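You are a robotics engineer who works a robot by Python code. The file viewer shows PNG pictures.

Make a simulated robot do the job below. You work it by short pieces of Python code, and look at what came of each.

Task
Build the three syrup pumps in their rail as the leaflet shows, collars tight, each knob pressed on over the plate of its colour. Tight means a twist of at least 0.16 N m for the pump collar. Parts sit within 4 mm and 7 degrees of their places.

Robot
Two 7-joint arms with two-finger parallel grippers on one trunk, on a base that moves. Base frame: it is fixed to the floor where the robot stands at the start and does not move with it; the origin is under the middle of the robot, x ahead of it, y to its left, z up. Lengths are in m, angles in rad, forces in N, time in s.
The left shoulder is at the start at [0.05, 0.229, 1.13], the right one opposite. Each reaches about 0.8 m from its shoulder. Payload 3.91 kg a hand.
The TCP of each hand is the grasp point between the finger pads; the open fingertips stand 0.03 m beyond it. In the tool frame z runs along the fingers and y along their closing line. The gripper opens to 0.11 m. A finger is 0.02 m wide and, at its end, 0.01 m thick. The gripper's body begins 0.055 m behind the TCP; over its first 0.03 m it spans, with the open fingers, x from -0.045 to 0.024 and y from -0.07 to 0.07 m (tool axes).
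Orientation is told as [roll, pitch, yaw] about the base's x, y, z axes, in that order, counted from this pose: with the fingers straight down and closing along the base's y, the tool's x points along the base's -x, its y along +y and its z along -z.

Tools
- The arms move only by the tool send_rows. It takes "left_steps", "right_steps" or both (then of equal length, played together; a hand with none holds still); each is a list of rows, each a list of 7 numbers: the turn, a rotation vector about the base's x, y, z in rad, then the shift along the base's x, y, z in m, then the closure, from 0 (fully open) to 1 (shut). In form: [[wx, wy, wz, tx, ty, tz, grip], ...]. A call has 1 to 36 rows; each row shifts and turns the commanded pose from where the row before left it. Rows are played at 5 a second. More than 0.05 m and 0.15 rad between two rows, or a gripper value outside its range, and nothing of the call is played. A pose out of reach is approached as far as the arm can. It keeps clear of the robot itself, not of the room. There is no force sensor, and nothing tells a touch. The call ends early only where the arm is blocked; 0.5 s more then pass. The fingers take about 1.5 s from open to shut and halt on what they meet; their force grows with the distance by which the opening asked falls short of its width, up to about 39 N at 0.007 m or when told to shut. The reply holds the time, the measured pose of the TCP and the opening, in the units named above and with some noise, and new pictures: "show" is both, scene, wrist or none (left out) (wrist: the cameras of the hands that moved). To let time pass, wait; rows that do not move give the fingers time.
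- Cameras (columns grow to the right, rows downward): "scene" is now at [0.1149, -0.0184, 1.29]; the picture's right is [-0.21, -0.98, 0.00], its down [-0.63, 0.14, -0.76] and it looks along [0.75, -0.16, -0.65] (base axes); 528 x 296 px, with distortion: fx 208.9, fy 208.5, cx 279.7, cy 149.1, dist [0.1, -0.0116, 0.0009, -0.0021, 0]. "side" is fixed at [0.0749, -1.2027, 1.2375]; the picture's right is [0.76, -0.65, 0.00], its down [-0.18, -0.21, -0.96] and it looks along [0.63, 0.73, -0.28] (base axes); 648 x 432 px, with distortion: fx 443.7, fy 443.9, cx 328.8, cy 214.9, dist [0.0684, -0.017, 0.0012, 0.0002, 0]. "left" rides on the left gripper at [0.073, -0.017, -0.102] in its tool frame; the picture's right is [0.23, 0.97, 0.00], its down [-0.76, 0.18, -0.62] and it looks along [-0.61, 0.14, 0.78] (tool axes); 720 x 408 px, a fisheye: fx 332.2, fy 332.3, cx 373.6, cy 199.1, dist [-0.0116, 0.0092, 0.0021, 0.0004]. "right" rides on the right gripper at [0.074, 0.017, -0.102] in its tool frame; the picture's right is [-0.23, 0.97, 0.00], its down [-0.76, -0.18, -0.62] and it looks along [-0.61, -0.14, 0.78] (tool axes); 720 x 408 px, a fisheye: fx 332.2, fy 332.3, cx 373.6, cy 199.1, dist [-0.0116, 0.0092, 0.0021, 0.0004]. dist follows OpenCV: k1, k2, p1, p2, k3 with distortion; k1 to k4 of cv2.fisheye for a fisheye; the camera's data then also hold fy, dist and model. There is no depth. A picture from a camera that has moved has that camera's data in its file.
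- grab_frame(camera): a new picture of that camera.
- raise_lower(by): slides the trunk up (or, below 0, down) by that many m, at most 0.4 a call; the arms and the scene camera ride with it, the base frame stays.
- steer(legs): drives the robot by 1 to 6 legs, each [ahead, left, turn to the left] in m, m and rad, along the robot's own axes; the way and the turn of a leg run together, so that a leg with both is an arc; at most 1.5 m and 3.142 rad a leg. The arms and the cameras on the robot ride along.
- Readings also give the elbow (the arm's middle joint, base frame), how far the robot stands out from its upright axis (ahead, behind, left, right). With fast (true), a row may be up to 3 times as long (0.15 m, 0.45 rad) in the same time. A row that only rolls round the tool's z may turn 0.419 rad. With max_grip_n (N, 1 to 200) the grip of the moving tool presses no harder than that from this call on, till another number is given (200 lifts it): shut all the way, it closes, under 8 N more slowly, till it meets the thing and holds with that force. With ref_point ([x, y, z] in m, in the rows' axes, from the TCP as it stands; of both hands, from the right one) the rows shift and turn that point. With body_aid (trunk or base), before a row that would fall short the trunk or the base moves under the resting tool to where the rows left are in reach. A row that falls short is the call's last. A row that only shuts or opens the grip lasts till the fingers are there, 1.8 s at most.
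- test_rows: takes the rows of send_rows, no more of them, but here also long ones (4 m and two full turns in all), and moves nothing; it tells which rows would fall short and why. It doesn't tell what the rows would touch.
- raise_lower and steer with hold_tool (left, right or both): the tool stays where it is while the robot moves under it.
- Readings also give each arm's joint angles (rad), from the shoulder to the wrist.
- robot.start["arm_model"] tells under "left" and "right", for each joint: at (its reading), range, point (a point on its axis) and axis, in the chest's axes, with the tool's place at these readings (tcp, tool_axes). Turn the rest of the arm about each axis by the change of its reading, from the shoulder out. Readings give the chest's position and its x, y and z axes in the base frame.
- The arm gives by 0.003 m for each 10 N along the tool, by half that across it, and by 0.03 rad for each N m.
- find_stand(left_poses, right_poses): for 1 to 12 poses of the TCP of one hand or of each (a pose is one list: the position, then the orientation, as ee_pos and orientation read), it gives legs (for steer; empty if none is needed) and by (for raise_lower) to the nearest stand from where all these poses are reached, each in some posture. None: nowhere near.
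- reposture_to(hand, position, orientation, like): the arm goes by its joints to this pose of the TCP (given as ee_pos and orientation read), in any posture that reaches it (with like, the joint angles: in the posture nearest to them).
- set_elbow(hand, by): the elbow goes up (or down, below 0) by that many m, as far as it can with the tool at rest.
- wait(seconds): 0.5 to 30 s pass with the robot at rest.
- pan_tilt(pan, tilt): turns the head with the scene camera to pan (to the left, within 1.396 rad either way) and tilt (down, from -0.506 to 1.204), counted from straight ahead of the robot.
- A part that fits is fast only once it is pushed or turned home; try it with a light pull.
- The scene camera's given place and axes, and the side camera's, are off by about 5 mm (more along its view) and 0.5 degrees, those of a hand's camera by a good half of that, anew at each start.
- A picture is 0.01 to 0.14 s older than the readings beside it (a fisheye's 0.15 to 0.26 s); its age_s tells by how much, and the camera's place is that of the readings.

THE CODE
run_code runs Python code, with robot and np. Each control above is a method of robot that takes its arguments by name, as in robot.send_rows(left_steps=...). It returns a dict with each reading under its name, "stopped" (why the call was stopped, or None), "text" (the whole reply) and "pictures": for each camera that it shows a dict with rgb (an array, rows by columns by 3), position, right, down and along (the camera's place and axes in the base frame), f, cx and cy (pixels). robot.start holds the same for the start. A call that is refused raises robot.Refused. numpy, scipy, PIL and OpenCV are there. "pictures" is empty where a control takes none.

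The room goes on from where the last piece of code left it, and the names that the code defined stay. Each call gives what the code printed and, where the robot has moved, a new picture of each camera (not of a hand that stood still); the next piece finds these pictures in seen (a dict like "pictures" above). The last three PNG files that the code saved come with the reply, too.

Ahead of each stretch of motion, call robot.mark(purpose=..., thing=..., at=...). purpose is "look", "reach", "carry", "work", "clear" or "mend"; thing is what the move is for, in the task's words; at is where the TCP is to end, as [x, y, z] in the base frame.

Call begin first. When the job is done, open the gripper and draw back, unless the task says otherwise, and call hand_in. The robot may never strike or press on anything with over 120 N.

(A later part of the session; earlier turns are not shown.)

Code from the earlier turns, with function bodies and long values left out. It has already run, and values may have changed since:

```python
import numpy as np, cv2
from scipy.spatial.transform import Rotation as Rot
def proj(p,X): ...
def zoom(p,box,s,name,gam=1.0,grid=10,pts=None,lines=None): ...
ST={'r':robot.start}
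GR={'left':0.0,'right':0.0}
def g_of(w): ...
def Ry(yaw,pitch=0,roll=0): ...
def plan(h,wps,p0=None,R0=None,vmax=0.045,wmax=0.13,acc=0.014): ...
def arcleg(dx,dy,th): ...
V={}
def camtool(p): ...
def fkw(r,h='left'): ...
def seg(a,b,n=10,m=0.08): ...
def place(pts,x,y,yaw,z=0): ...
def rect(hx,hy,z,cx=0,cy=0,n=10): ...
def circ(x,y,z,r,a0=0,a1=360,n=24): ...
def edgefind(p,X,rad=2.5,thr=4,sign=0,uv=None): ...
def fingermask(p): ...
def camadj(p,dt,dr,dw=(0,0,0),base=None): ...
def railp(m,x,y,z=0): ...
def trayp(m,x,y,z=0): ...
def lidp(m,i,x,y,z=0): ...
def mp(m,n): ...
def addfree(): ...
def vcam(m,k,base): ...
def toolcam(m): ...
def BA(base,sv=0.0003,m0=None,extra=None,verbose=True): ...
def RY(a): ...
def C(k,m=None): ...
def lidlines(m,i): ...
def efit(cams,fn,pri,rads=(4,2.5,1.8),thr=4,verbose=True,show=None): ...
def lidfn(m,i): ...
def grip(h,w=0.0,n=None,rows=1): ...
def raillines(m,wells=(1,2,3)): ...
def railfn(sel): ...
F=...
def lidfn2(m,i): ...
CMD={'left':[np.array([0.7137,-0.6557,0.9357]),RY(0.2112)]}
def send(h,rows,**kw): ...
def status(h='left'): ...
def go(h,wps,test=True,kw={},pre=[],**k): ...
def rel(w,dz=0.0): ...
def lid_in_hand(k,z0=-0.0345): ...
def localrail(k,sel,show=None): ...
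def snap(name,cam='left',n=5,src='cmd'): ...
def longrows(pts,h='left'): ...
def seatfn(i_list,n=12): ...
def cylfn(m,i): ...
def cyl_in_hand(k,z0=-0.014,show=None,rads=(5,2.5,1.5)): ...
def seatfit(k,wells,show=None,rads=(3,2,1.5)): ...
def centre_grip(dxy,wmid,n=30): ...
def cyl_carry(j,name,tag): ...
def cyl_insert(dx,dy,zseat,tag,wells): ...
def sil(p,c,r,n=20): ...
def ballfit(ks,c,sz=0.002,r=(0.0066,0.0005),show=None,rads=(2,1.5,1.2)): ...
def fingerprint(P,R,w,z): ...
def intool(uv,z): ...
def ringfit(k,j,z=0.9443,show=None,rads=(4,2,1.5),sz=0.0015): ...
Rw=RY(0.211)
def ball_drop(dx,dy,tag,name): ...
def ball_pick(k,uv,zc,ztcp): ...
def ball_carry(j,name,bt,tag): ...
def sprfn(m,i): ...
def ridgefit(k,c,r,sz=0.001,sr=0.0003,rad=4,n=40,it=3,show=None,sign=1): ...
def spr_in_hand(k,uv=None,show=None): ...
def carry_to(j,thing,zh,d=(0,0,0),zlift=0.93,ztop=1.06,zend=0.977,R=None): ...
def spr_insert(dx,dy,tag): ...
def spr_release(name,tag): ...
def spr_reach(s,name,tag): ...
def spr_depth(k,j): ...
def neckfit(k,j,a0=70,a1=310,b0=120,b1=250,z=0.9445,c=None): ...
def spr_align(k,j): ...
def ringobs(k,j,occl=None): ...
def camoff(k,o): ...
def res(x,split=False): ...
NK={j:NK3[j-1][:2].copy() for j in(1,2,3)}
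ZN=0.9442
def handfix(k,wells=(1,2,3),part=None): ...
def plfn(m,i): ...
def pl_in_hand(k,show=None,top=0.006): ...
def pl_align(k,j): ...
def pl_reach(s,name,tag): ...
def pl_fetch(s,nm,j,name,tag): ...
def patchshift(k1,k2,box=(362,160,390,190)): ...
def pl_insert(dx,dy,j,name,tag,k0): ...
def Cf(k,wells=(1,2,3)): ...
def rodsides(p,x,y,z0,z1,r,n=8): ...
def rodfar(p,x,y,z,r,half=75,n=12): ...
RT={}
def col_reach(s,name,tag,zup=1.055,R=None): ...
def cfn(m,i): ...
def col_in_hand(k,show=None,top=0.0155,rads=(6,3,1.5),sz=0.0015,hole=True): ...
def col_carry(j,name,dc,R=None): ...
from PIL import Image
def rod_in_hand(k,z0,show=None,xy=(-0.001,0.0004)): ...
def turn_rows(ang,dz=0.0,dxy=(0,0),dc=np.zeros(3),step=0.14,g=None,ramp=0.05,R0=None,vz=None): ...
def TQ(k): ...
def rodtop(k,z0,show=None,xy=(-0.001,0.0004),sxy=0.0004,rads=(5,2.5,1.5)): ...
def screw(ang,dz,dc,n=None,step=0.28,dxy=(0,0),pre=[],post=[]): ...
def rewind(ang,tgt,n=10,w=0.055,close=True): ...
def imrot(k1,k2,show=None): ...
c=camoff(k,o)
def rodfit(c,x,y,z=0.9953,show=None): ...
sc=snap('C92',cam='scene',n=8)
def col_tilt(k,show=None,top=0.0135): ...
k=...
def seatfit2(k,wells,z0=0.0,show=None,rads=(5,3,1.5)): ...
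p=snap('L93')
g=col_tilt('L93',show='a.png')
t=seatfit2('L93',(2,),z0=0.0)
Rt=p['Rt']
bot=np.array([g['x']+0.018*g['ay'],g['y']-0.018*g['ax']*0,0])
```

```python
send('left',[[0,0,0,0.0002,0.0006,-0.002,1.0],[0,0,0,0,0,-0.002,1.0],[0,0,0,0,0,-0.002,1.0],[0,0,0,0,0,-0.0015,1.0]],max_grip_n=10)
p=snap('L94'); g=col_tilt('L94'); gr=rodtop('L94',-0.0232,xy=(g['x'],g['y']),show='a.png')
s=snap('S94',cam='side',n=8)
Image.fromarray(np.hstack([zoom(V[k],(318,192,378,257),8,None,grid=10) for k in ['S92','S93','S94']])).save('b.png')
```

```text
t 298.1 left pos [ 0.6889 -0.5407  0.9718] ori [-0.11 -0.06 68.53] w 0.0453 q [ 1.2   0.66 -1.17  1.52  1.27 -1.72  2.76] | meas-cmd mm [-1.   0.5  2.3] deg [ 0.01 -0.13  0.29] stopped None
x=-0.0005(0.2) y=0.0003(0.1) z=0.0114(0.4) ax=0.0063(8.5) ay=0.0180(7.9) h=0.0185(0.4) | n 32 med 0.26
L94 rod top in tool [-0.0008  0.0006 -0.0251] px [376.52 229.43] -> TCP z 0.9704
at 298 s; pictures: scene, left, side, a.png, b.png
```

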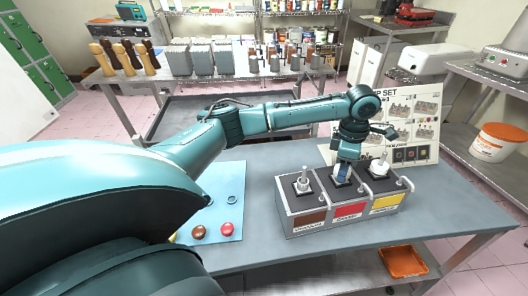

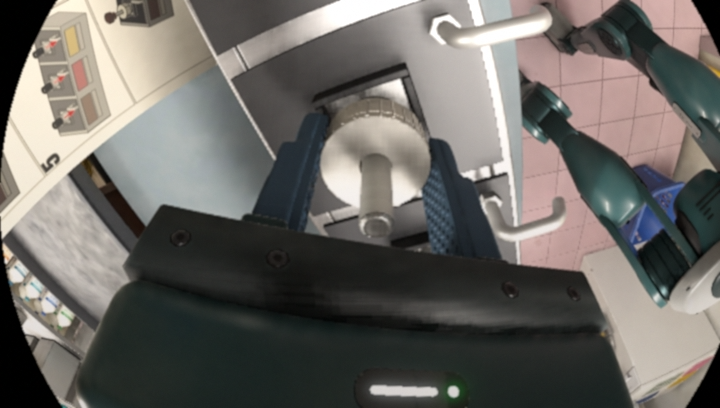

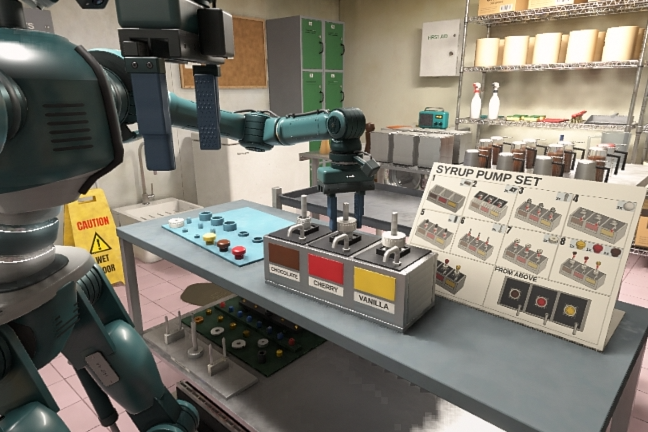

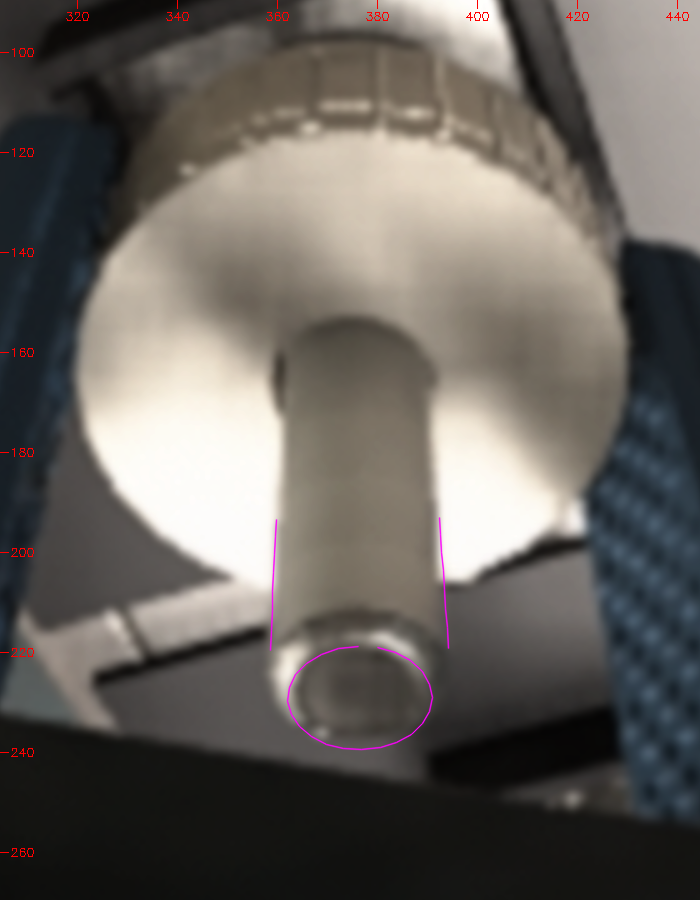

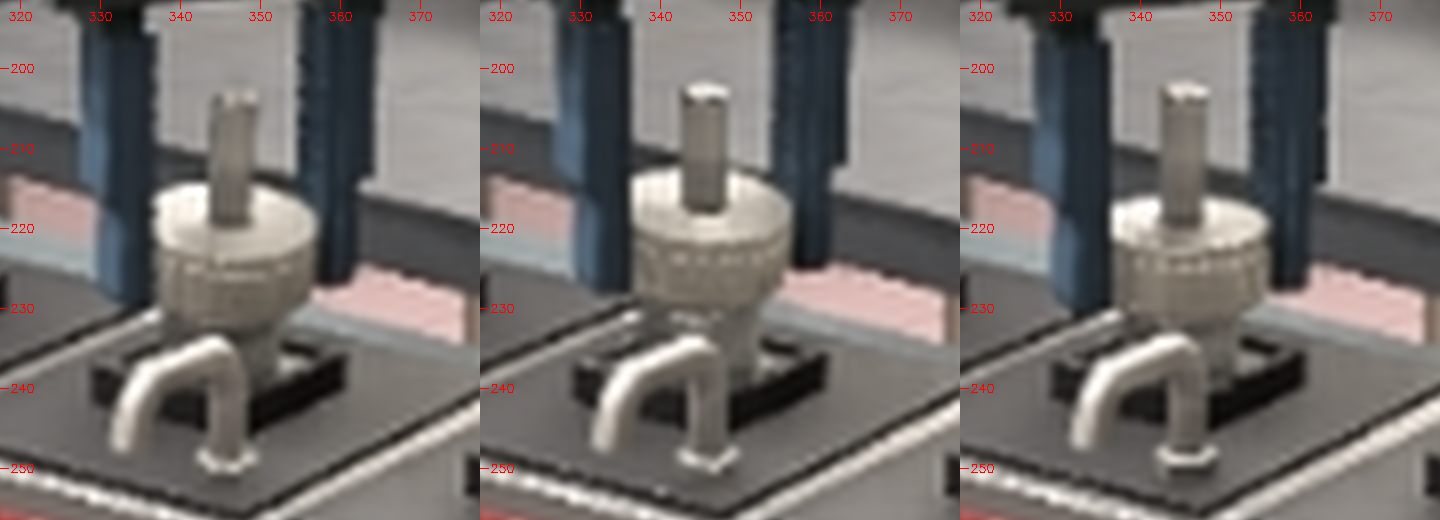

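```python
robot.mark(purpose='work',thing='pump collar on the cherry cylinder: screw it tight',at=[0.689,-0.5422,0.965])
dc=np.array([0.001,0.0003,0.013])
screw(-5.6,-0.0028,dc,step=0.3)
p=snap('L95'); g=col_tilt('L95'); gr=rodtop('L95',-0.0275,xy=(g['x'],g['y']),show='a.png')
s=snap('S95',cam='side',n=8)
Image.fromarray(np.hstack([zoom(V[k],(318,192,378,257),8,None,grid=10) for k in ['S94','S95']])).save('b.png')
print(CMD['left'][0])
```

```text
t 302.9 left pos [ 0.689  -0.5418  0.9704] ori [ -0.23  -0.11 107.54] w 0.0453 q [ 1.39  0.7  -1.46  1.52  1.43 -1.56 -2.81] | meas-cmd mm [-0.2 -0.8  3.7] deg [ 0.18 -0.18  0.16] stopped None
x=-0.0004(0.3) y=0.0001(0.1) z=0.0113(0.5) ax=-0.0071(9.5) ay=0.0216(7.9) h=0.0185(0.4) | n 36 med 0.36
L95 rod top in tool [-0.0009  0.0008 -0.0241] px [377.06 227.56] -> TCP z 0.9714
[ 0.6892 -0.541   0.9667]
at 303 s; pictures: scene, left, side, a.png, b.png
```

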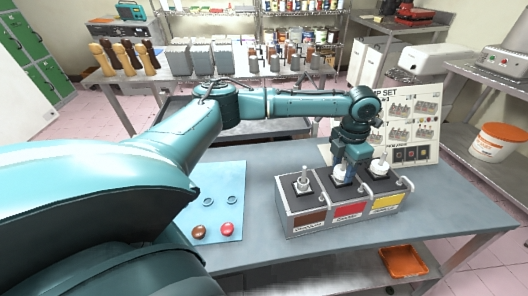

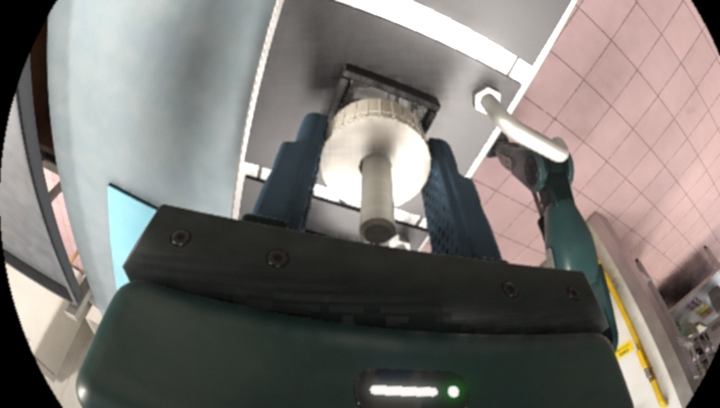

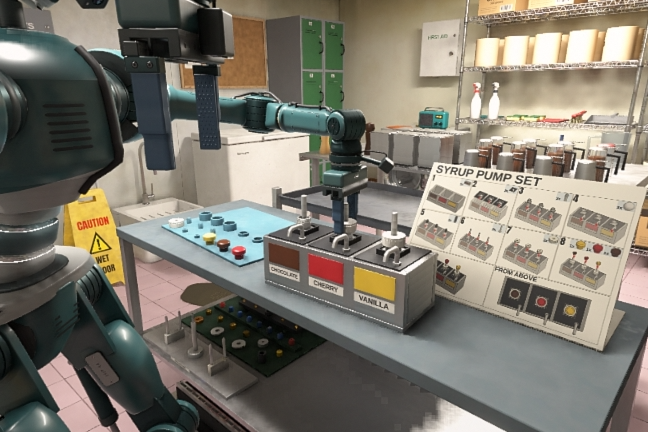

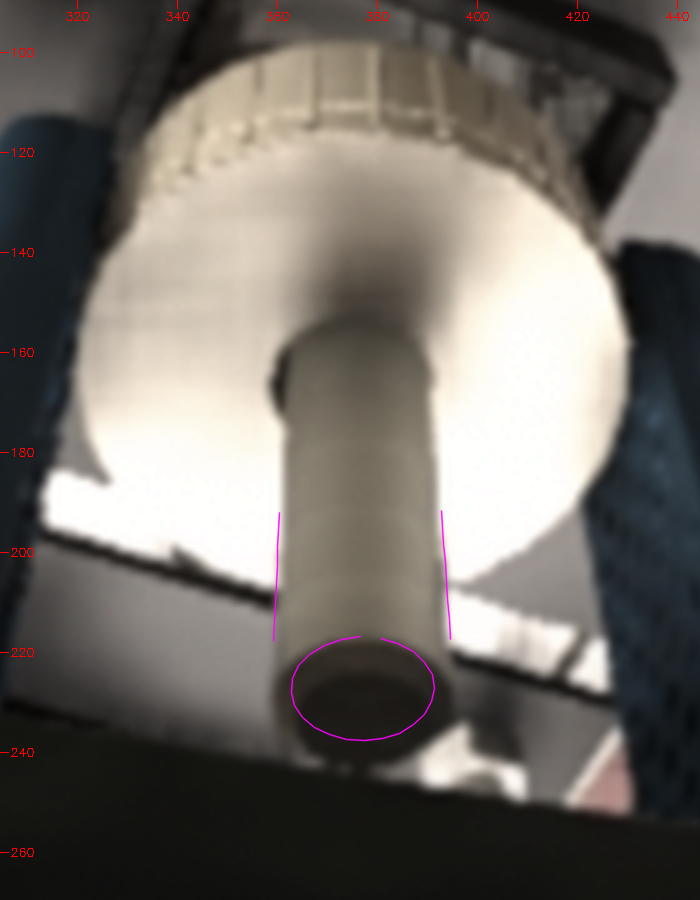

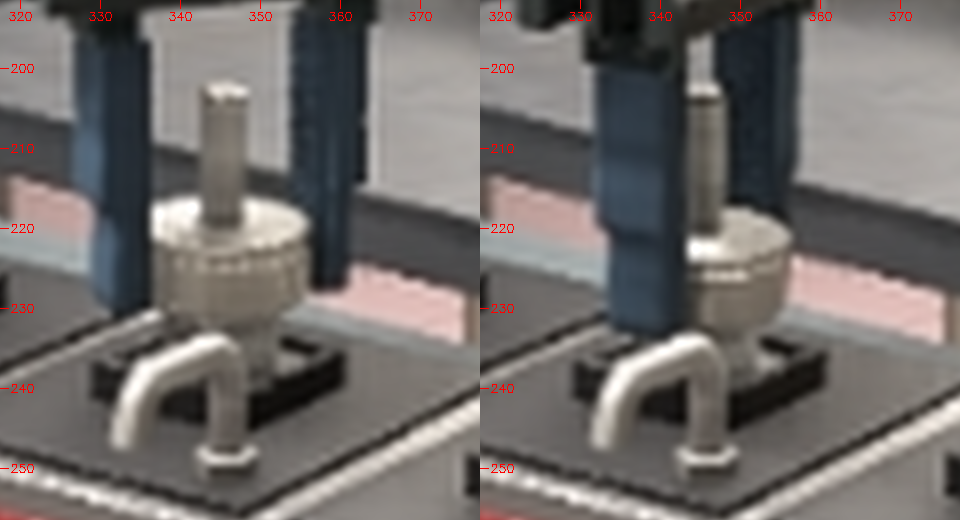

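```python
def stroke(tag,cxy,z,back=5.6,fwd=5.6,step=0.3,dz=None):
    rewind(back,[*cxy,z],close=False)
    snap(tag,n=3); d=col_in_hand(tag,hole=False,top=0.016)
    e=np.array([d[0]+0.0015,d[1]-0.0004,0]); e=np.where(np.abs(e)>0.0008,np.clip(e,-0.002,0.002)*0.7,0); e=CMD['left'][1]@e; print('shift',e)
    pre=[[0,0,0,float(e[0]),float(e[1]),0,GR['left']]] if np.abs(e).max()>0 else []
    send('left',pre+[[0,0,0,0,0,0,1.0]],max_grip_n=10)
    screw(-fwd,-0.003*fwd/6.283 if dz is None else dz,np.zeros(3),step=step)
    return CMD['left'][0][:2].copy()
cx=stroke('L96',(0.6892,-0.5420),0.9695)
p=snap('L97'); s=snap('S97',cam='side',n=8)
cx=stroke('L98',cx,0.9672)
p=snap('L99'); s=snap('S99',cam='side',n=8)
Image.fromarray(np.hstack([zoom(V[k],(305,80,445,260),3.4,None,grid=20) for k in ['L95','L97','L99']])).save('a.png')
Image.fromarray(np.hstack([zoom(V[k],(318,192,378,257),8,None,grid=10) for k in ['S95','S97','S99']])).save('b.png')
print(cx)
```

```text
t 307.0 left pos [ 0.6889 -0.541   0.9703] ori [ 0.   -0.06 68.64] w 0.0555 q [ 1.2   0.66 -1.18  1.52  1.27 -1.71  2.76] | meas-cmd mm [-0.3  1.   0.8] deg [ 0.05 -0.02  0.4 ] stopped None
collar top in tool [-0.0022  0.0006  0.0136] ri 0.0064
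shift [0. 0. 0.]
t 308.1 left pos [ 0.6887 -0.5409  0.9703] ori [-0.06 -0.06 68.64] w 0.0452 q [ 1.2   0.66 -1.18  1.52  1.27 -1.71  2.76] | meas-cmd mm [-0.5  1.1  0.8] deg [ 0.03 -0.07  0.4 ] stopped None
t 312.9 left pos [ 0.6889 -0.5425  0.9687] ori [  0.     0.34 107.31] w 0.0449 q [ 1.4   0.7  -1.47  1.52  1.44 -1.54 -2.81] | meas-cmd mm [-0.3 -0.5  1.9] deg [-0.33 -0.1  -0.07] stopped None
t 316.9 left pos [ 0.691  -0.5419  0.9677] ori [ 0.    0.11 68.7 ] w 0.0548 q [ 1.19  0.66 -1.17  1.52  1.26 -1.71  2.76] | meas-cmd mm [1.8 0.1 0.5] deg [-0.11  0.04  0.46] stopped None
collar top in tool [-0.0006  0.0012  0.0146] ri 0.0064
shift [-0.0007 -0.0003  0.    ]
t 318.2 left pos [ 0.6886 -0.5439  0.9675] ori [ 0.    0.11 68.64] w 0.0435 q [ 1.19  0.66 -1.17  1.52  1.26 -1.71  2.76] | meas-cmd mm [ 0.1 -1.6  0.3] deg [-0.11  0.04  0.4 ] stopped None
t 323.6 left pos [ 0.6885 -0.5425  0.9663] ori [ -0.11  -0.06 107.66] w 0.0434 q [ 1.38  0.7  -1.46  1.52  1.42 -1.55 -2.8 ] | meas-cmd mm [ 0.  -0.2  1.8] deg [ 0.09 -0.09  0.28] stopped None
[ 0.6885 -0.5423]
at 324 s; pictures: scene, left, side, a.png, b.png
```

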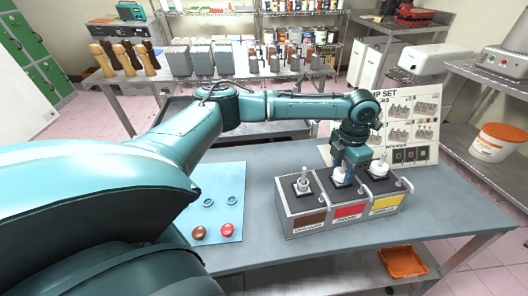

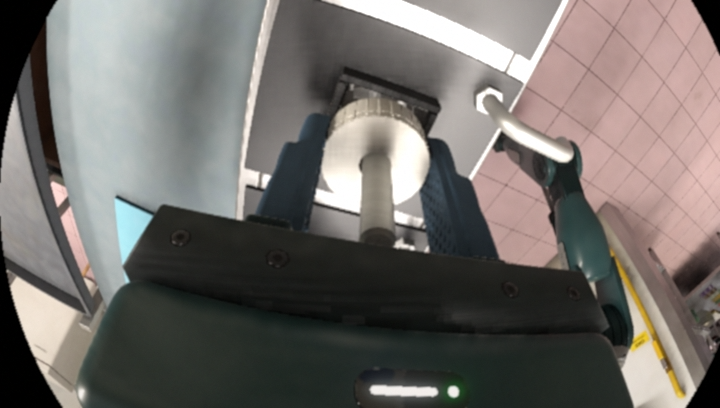

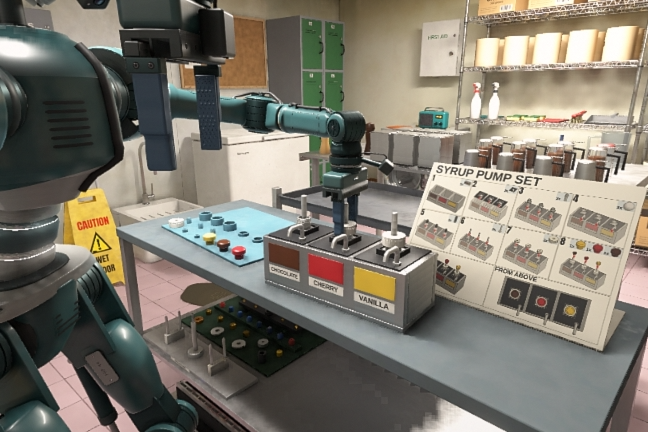

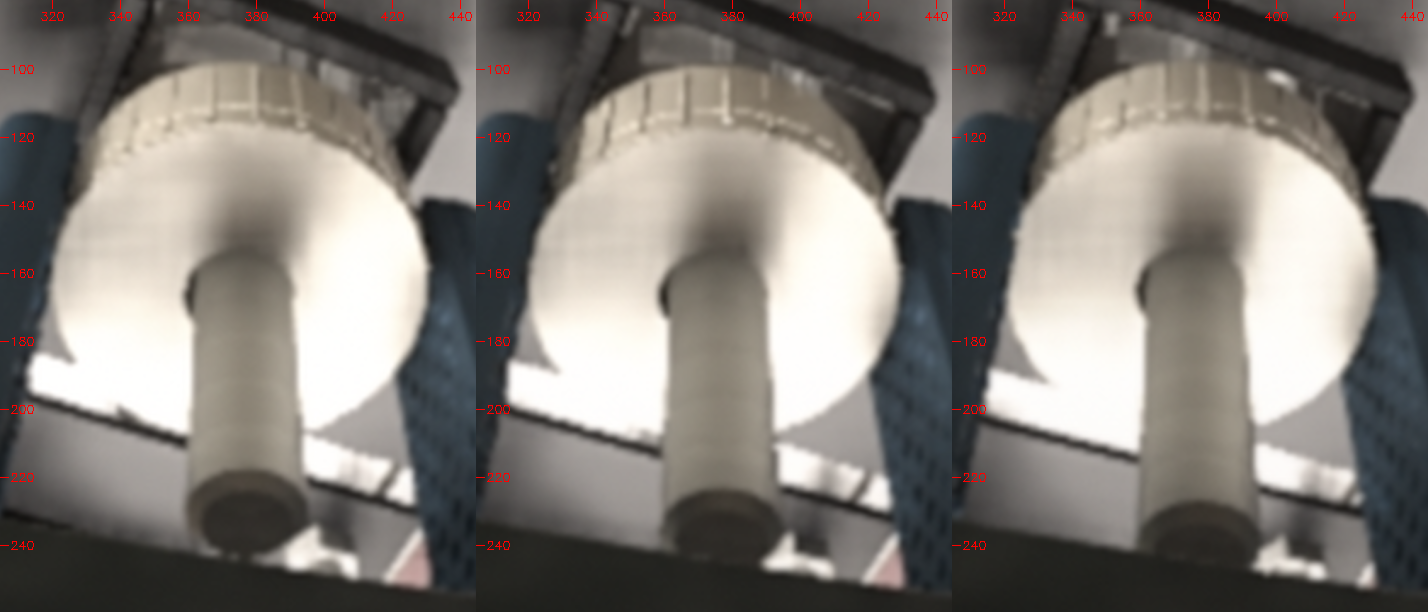

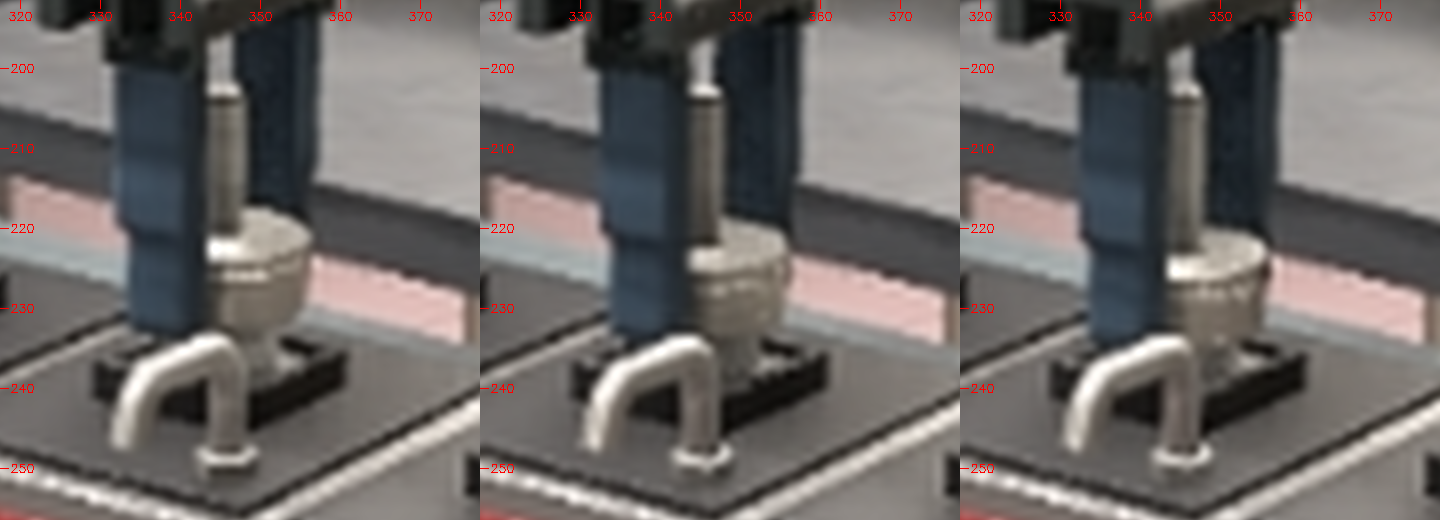

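```python
cx=stroke('L100',cx,0.9648,back=4.4,fwd=2.25,step=0.22,dz=-0.0008)
p=snap('L101'); s=snap('S101',cam='side',n=8)
Image.fromarray(np.hstack([zoom(V[k],(305,80,445,260),5,None,grid=20) for k in ['L100','L101']])).save('a.png')
Image.fromarray(np.hstack([zoom(V[k],(318,192,378,257),8,None,grid=10) for k in ['S97','S99','S101']])).save('b.png')
```

```text
t 327.7 left pos [ 0.6885 -0.5425  0.9666] ori [-0.23  0.   -0.34] w 0.0546 q [ 1.26  0.68 -1.27  1.52  1.32 -1.65  1.57] | meas-cmd mm [ 0.  -0.2  1.8] deg [-0.23  0.    0.17] stopped None
collar top in tool [-0.0012  0.0006  0.0159] ri 0.0064
shift [0. 0. 0.]
t 328.7 left pos [ 0.6885 -0.5424  0.9665] ori [-0.17  0.   -0.34] w 0.0460 q [ 1.26  0.68 -1.27  1.52  1.32 -1.65  1.57] | meas-cmd mm [ 0.  -0.1  1.7] deg [-0.17  0.    0.17] stopped None
t 331.7 left pos [ 0.6887 -0.5429  0.9647] ori [  -0.06    0.23 -129.2 ] w 0.0435 q [ 1.35  0.7  -1.41  1.52  1.4  -1.58 -0.66] | meas-cmd mm [ 0.2 -0.6  0.7] deg [ 0.21 -0.1   0.23] stopped None
at 332 s; pictures: scene, left, side, a.png, b.png
```

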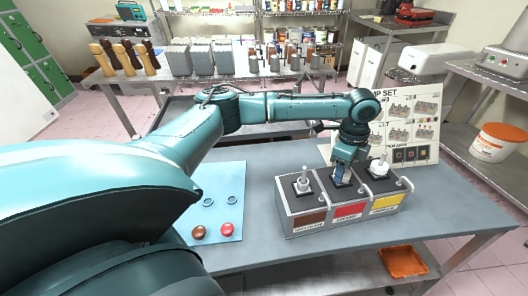

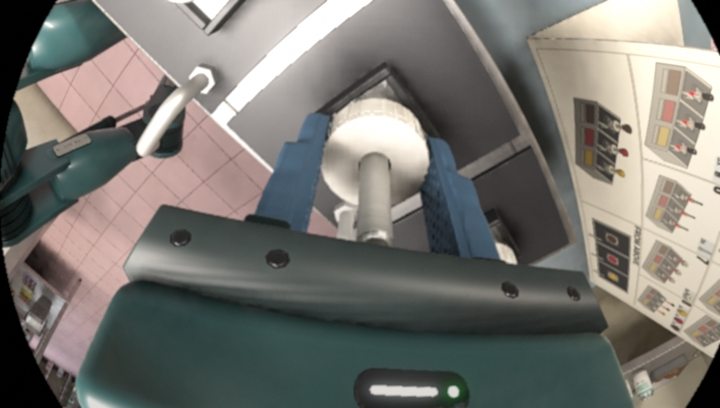

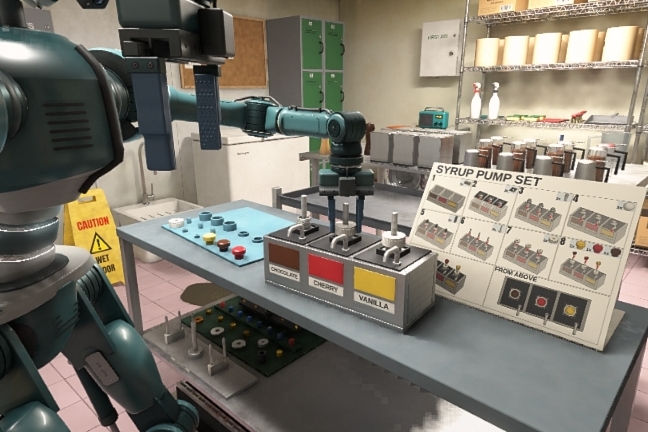

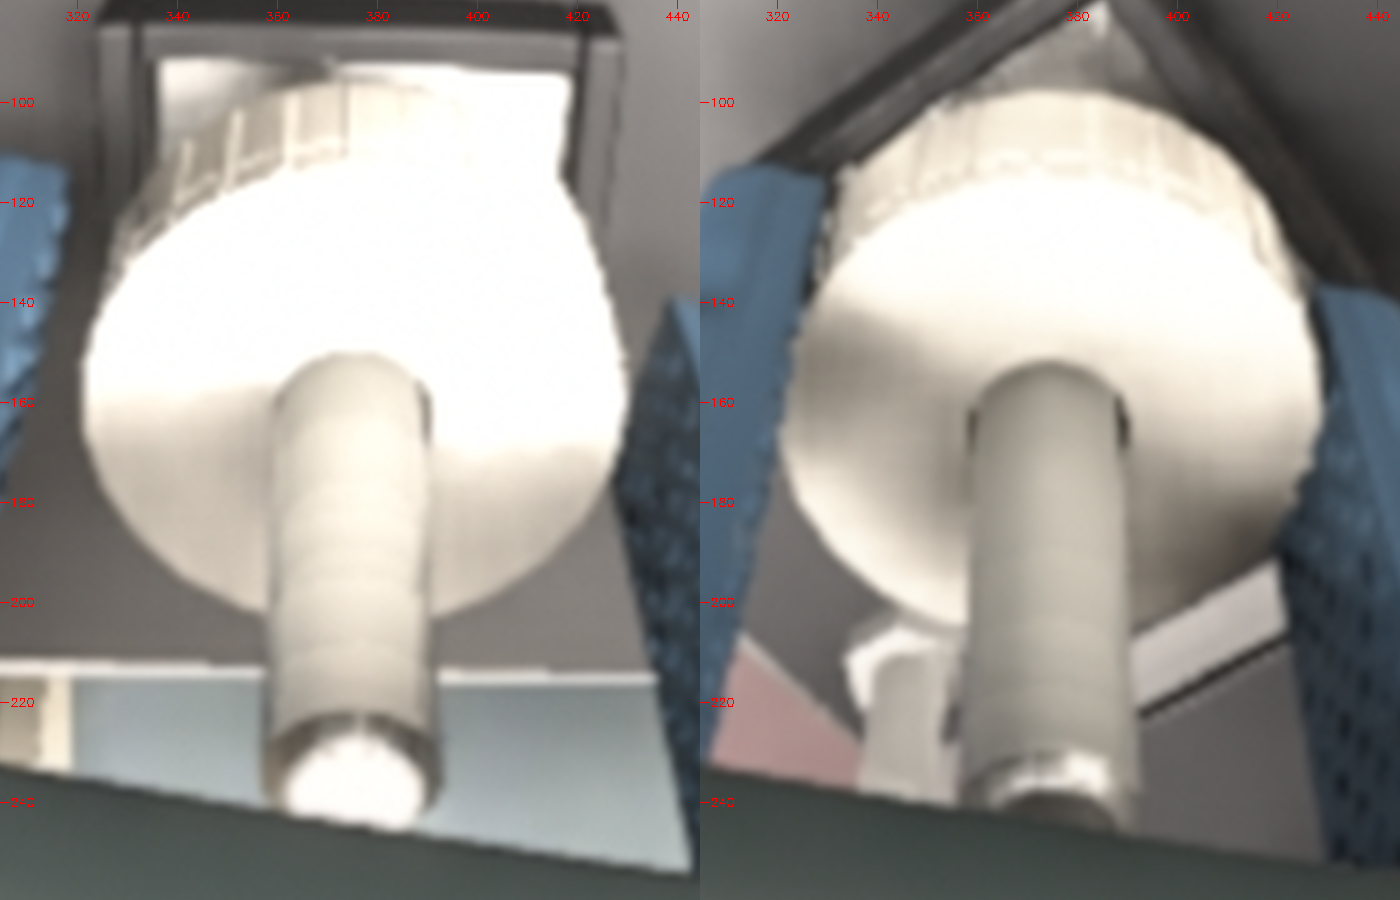

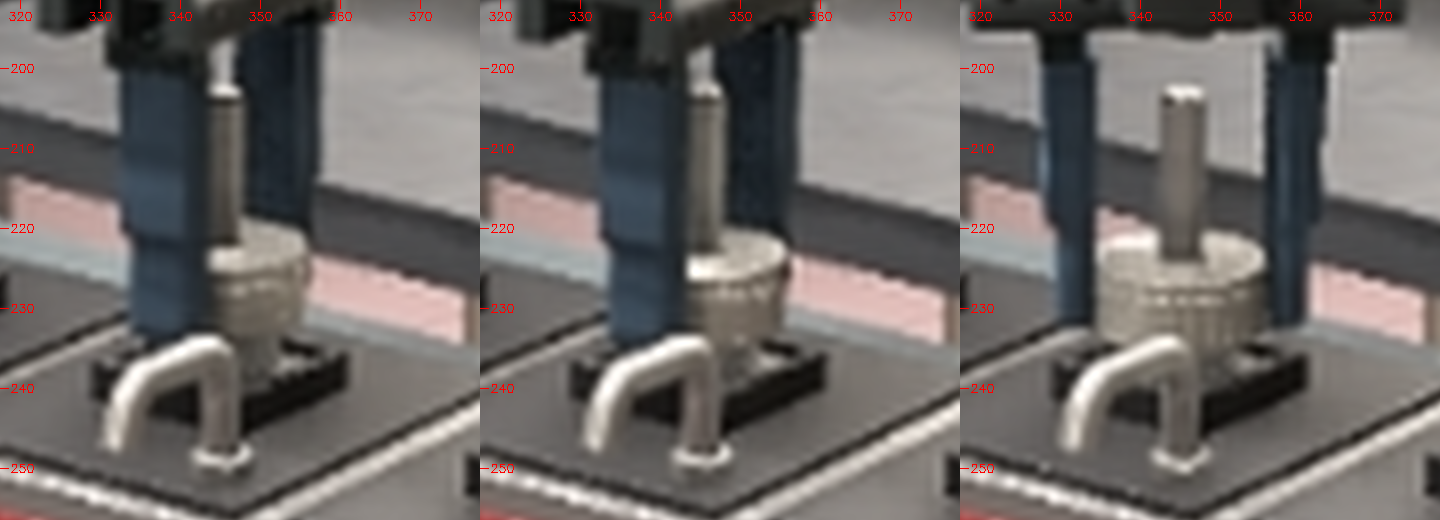

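```python
def springback(k1,k2):
    P,Q,A,B,far,u=imrot(k1,k2)
    c=C(k1)['position']; ax=np.array([np.cos(.211),np.sin(.211)])
    t=(0.79-c[2])/np.minimum(A[:,2],-1e-3); X=c+A*t[:,None]; u=(X[:,:2]-NK[2])@ax
    far=u<-0.2; w=far*1.0
    for _ in range(8):
        R_,_=Rot.align_vectors(A,B,weights=w); e=np.linalg.norm(A-R_.apply(B),axis=1); w=far/(1+(e/0.001)**2)
    rv=R_.as_rotvec(); print(k1,k2,'turn deg',np.round(np.degrees(rv),2),'n',far.sum(),'res %.4f'%np.median(e[far]),'-> about %.2f N m'%(-rv[2]/0.03)); return rv
screw(-0.45,0.0,np.zeros(3),step=0.12)
p=snap('L102'); w1=ST['r']['left_width']; print('hand turned',np.degrees(springback('L101','L101')[2]))
s=snap('S102',cam='side',n=8)
Image.fromarray(np.hstack([zoom(V[k],(305,80,445,260),5,None,grid=20,gam=2) for k in ['L101','L102']])).save('a.png')
Image.fromarray(np.hstack([zoom(V[k],(318,192,378,257),10,None,grid=10) for k in ['S101','S102']])).save('b.png')
```

```text
t 333.3 left pos [ 0.6884 -0.5431  0.9648] ori [   0.11   -0.06 -154.58] w 0.0451 q [ 1.35  0.7  -1.41  1.52  1.4  -1.57 -1.11] | meas-cmd mm [-0.1 -0.8  0.8] deg [-0.13  0.    0.63] stopped None
L101 L101 turn deg [ 0. -0.  0.] n 102 res 0.0000 -> about -0.00 N m
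hand turned 2.4950352282840344e-14
at 333 s; pictures: scene, left, side, a.png, b.png
```

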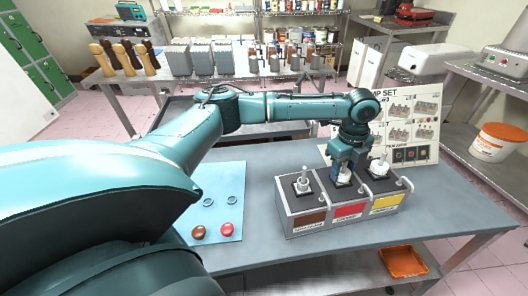

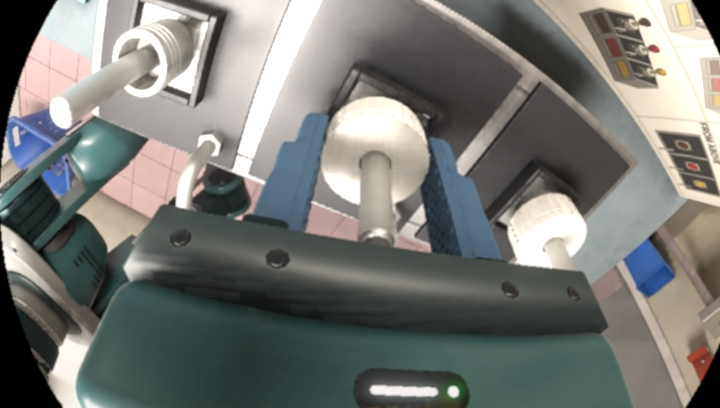

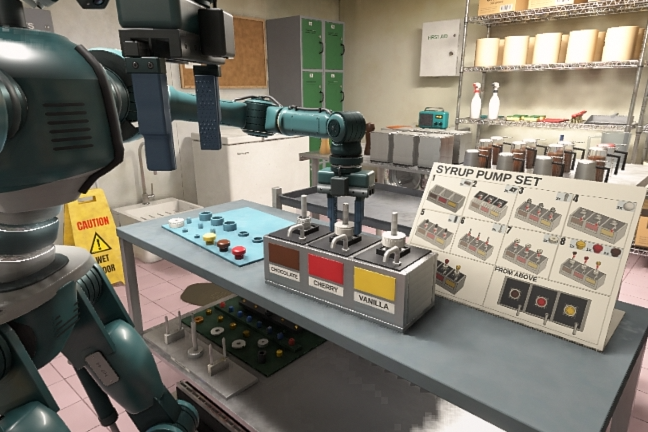

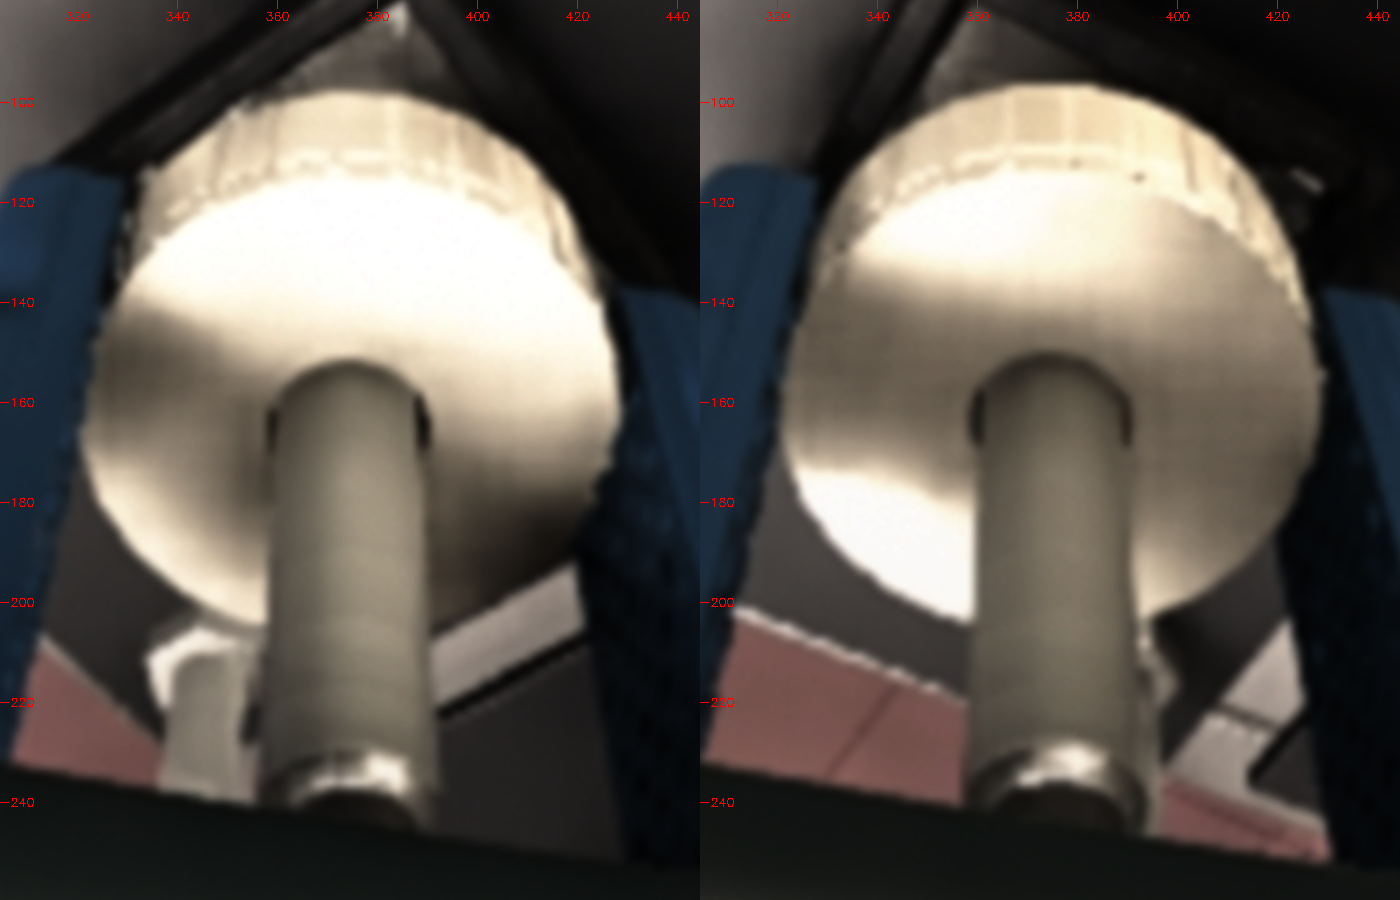

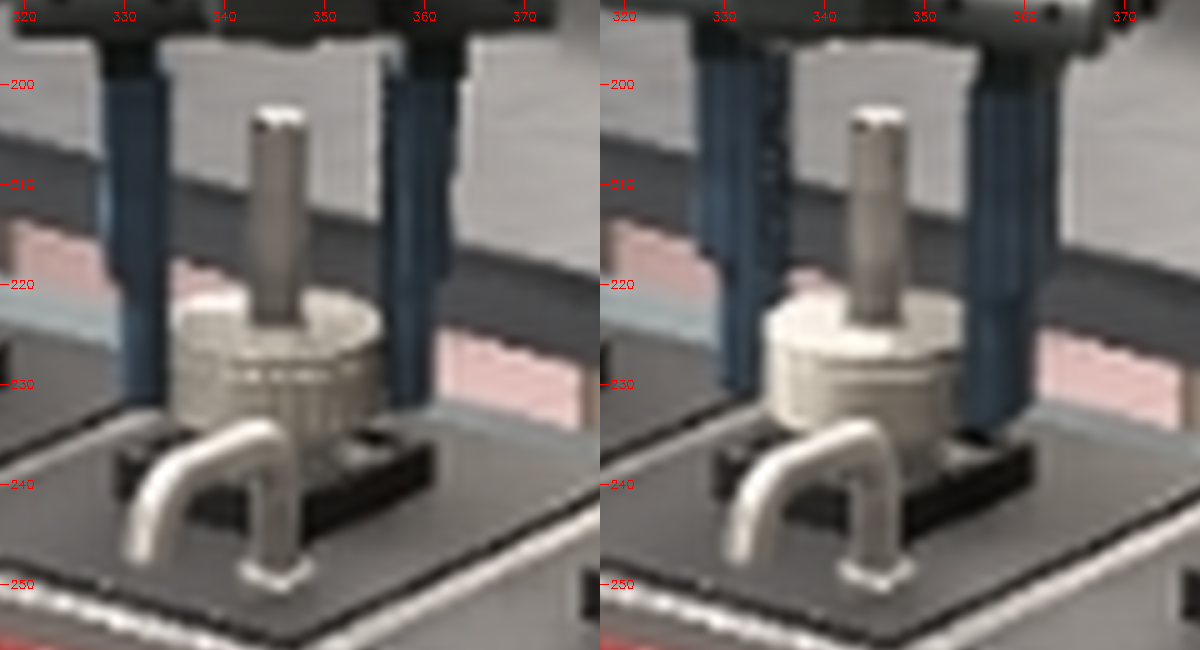

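```python
robot.mark(purpose='clear',thing='pump collar on the cherry cylinder',at=[0.6885,-0.5423,1.05])
send('left',[[0,0,0,0,0,0,g_of(0.056)]])
p=snap('L103'); rv=springback('L102','L103'); springback('L86','L87')
assert -rv[2]/0.03>0.24
dc=col_reach((0.6008,0.1595),'third','L104')
```

```text
t 333.8 left pos [ 0.6881 -0.5427  0.9652] ori [   0.17   -0.17 -155.04] w 0.0559 q [ 1.35  0.7  -1.41  1.52  1.4  -1.57 -1.11] | meas-cmd mm [-0.4 -0.4  1.2] deg [-0.23  0.08  0.17] stopped None
L102 L103 turn deg [-0.09  0.06 -1.1 ] n 69 res 0.0008 -> about 0.64 N m
L86 L87 turn deg [ 0.11 -0.05 -0.77] n 53 res 0.0017 -> about 0.45 N m
t 344.6 left pos [0.6021 0.1594 0.8282] ori [-0.23  0.23  5.27] w 0.0641 q [ 1.32  2.29 -2.28  1.53  1.88 -0.71 -0.09] | meas-cmd mm [ 1.3 -0.1  2. ] deg [-0.25  0.21  0.27] stopped None
collar top in tool [0.0004 0.0003 0.0138] ri 0.0066
at 345 s; pictures: scene, left, side, a.png
```

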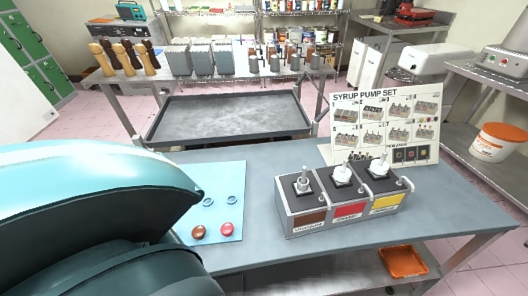

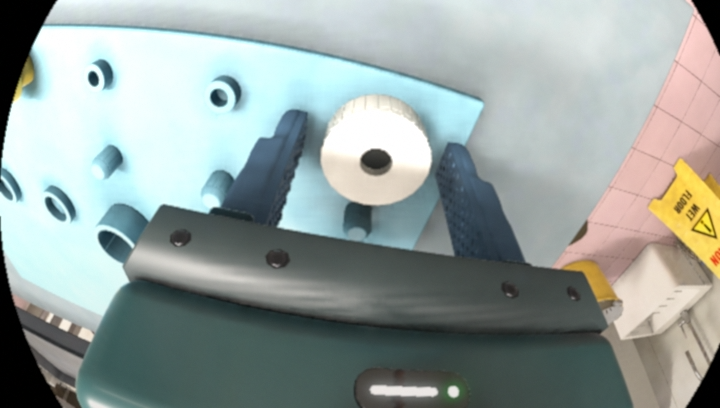

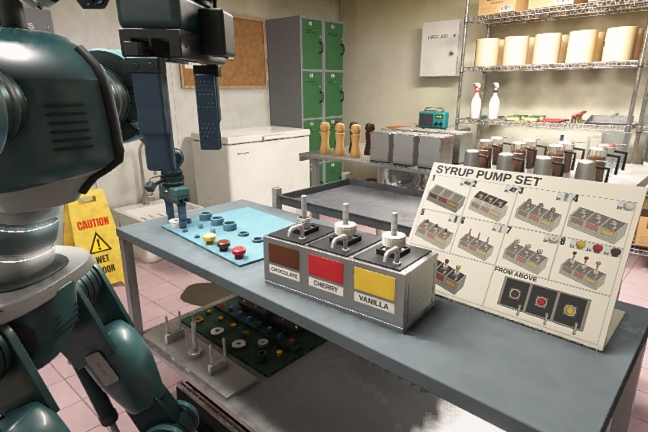

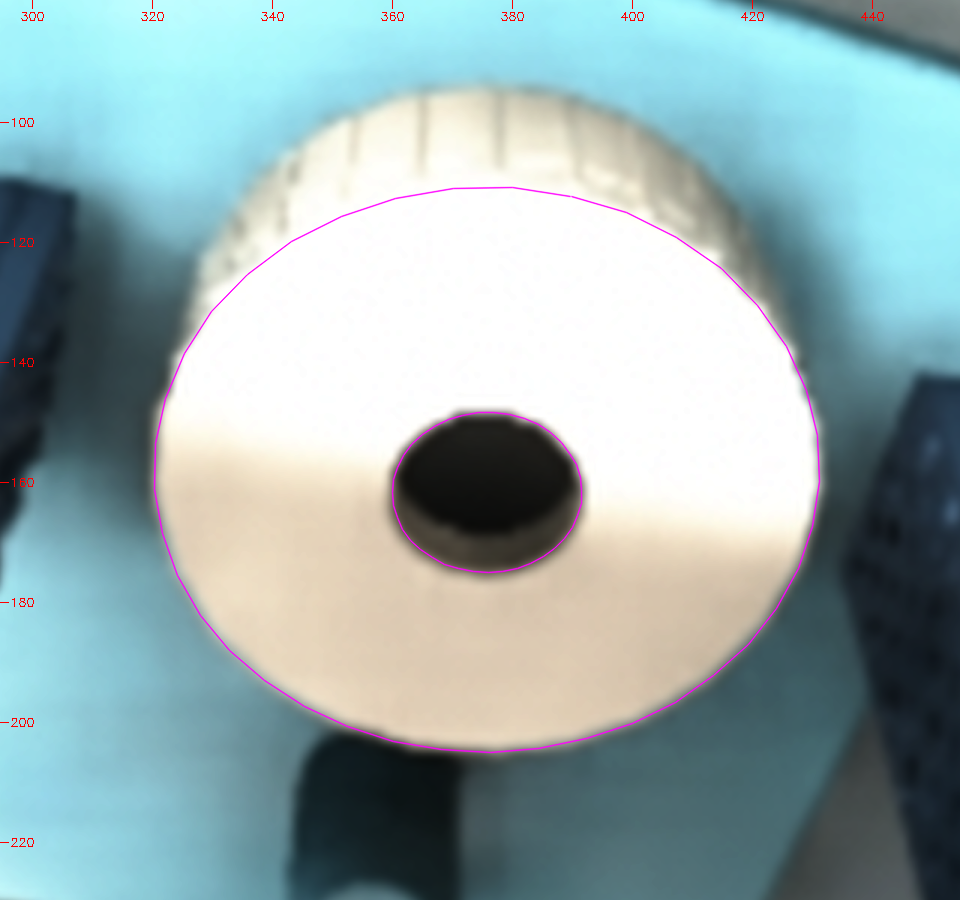

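```python
R=CMD['left'][1]; e=R@np.array([dc[0]+0.0012,dc[1]-0.0004,0])
send('left',[[0,0,0,float(e[0]),float(e[1]),0,g_of(0.056)],[0,0,0,0,0,0,1.0]],max_grip_n=20)
p=snap('L105'); dc=col_in_hand('L105')
assert 0.041<ST['r']['left_width']<0.047
col_carry(1,'chocolate',dc+np.array([-0.0005,0,0]))
k='L106'; p=snap(k); dc=col_in_hand(k,show='b.png'); col_tilt(k)
t=seatfit2(k,(1,2)); c=C(k)
g=efit([c],lambda m,i:[circ(m['x'],m['y'],ZN,0.016,120,260,20),circ(m['x'],m['y'],ZN,0.0121,120,260,20)],dict(x=(NK[1][0],.002),y=(NK[1][1],.002)),rads=(3,2,1.5),thr=8,show='c.png')
print('collar',p['tcp']+p['Rt']@dc,'by seat',t+p['Rt']@dc,RT[1],NK[1])
```

```text
t 345.7 left pos [0.6002 0.1605 0.8282] ori [-0.23  0.23  5.27] w 0.0455 q [ 1.32  2.29 -2.28  1.53  1.88 -0.7  -0.09] | meas-cmd mm [1.  1.2 2. ] deg [-0.25  0.21  0.27] stopped None
collar top in tool [-0.0017  0.0005  0.0142] ri 0.0066
25 rows; left hand would fall short: row 9, 10, 11, 12, 13 (row 9: joint 2 at its end (1 is at the shoulder); short by 0.017 m and 0.0 rad; another posture of the arm reaches the last pose; with body_aid the robot looks for a place from which the rows are in reach)
Traceback (most recent call last):
  File "code110", line 5, in <module>
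    col_carry(1,'chocolate',dc+np.array([-0.0005,0,0]))
    ~~~~~~~~~^^^^^^^^^^^^^^^^^^^^^^^^^^^^^^^^^^^^^^^^^^
  File "code79", line 18, in col_carry
    go('left',[dict(p=[p0[0],p0[1],0.86],v=0.02,b=0),dict(p=[p0[0],p0[1],1.0],b=0.05),*via,dict(p=[*t,1.052],R=R,b=0.012),dict(p=[*t,1.0215],v=0.008)],acc=0.01)
    ~~^^^^^^^^^^^^^^^^^^^^^^^^^^^^^^^^^^^^^^^^^^^^^^^^^^^^^^^^^^^^^^^^^^^^^^^^^^^^^^^^^^^^^^^^^^^^^^^^^^^^^^^^^^^^^^^^^^^^^^^^^^^^^^^^^^^^^^^^^^^^^^^^^^^^^^^^^^
  File "code27", line 22, in go
    if 'every row is in reach' not in t: print(len(rows),'rows;',t); raise RuntimeError('not in reach')
                                                                     ^^^^^^^^^^^^^^^^^^^^^^^^^^^^^^^^^^
RuntimeError: not in reach
at 346 s; pictures: scene, left, side
```

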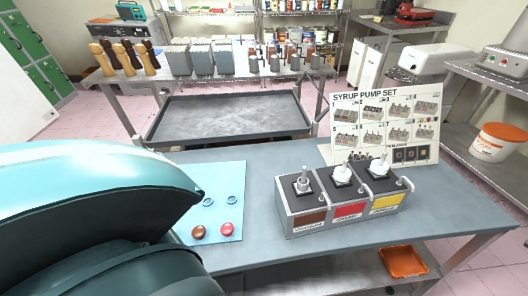

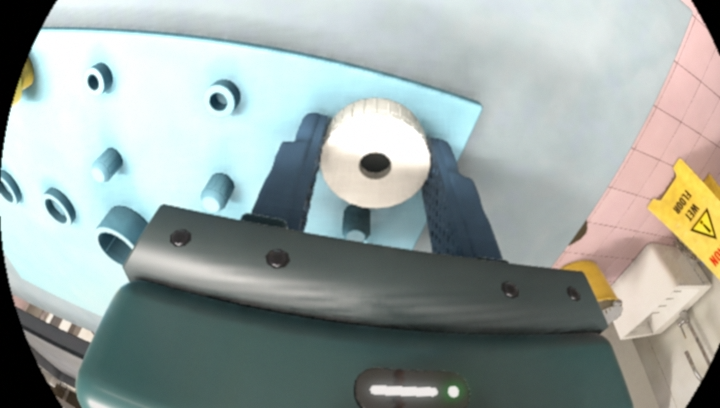

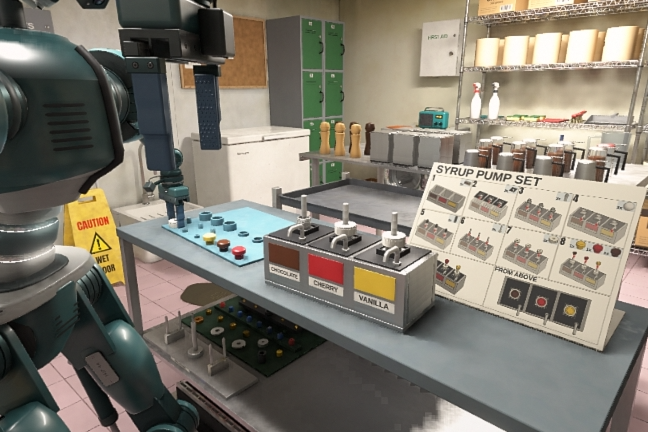

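```python
d_=dc+np.array([-0.0005,0,0]); t=np.array([RT[1]['x'],RT[1]['y']])-(Rw@d_)[:2]; p0=CMD['left'][0].copy()
wps=[dict(p=[p0[0],p0[1],0.85],v=0.02,b=0),dict(p=[p0[0],p0[1],0.895],b=0.03),dict(p=[0.655,-0.08,0.95],b=0.1),dict(p=[0.66,-0.32,1.05],R=Rw,b=0.06),dict(p=[*t,1.052],R=Rw,b=0.012),dict(p=[*t,1.0215],v=0.008)]
robot.mark(purpose='carry',thing='pump collar onto the chocolate cylinder',at=[*t,0.97])
go('left',wps,acc=0.01)
k='L106'; p=snap(k); dc=col_in_hand(k,show='b.png'); col_tilt(k)
tt=seatfit2(k,(1,2)); c=C(k)
g=efit([c],lambda m,i:[circ(m['x'],m['y'],ZN,0.016,120,260,20),circ(m['x'],m['y'],ZN,0.0121,120,260,20)],dict(x=(NK[1][0],.002),y=(NK[1][1],.002)),rads=(3,2,1.5),thr=8,show='c.png')
print('collar',p['tcp']+p['Rt']@dc,'by seat',tt+p['Rt']@dc,RT[1],NK[1])
```

```text
t 350.7 left pos [ 0.6637 -0.4308  1.0233] ori [-0.11 -0.17 12.09] w 0.0455 q [ 1.2   1.03 -1.1   1.96  1.45 -1.78  1.87] | meas-cmd mm [ 0.3 -0.3  1.8] deg [-0.08 -0.19 -0.  ] stopped None
collar top in tool [-0.0015  0.0004  0.014 ] ri 0.0066
x=-0.0004(0.3) y=0.0005(0.1) z=0.0130(0.4) ax=0.0063(11.4) ay=-0.0033(10.2) h=0.0182(0.4) | n 41 med 0.22
L106 true TCP [ 0.6609 -0.43    1.0262] dyaw 1.28 cmd [ 0.6634 -0.4305  1.0215] ee [ 0.6637 -0.4308  1.0233]
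x=0.6641(0.1) y=-0.4295(0.2) | n 11 med 0.29
collar [ 0.6648 -0.4299  1.0078] by seat [ 0.6623 -0.4293  1.0121] {'x': np.float64(0.6654469782122984), 'y': np.float64(-0.429587053708024), 'z': np.float64(0.9955101786319516), 'r': np.float64(0.00592689096199876), 'rt': np.float64(0.005076739079744512)} [ 0.6648 -0.4294]
at 351 s; pictures: scene, left, side, b.png, c.png
```

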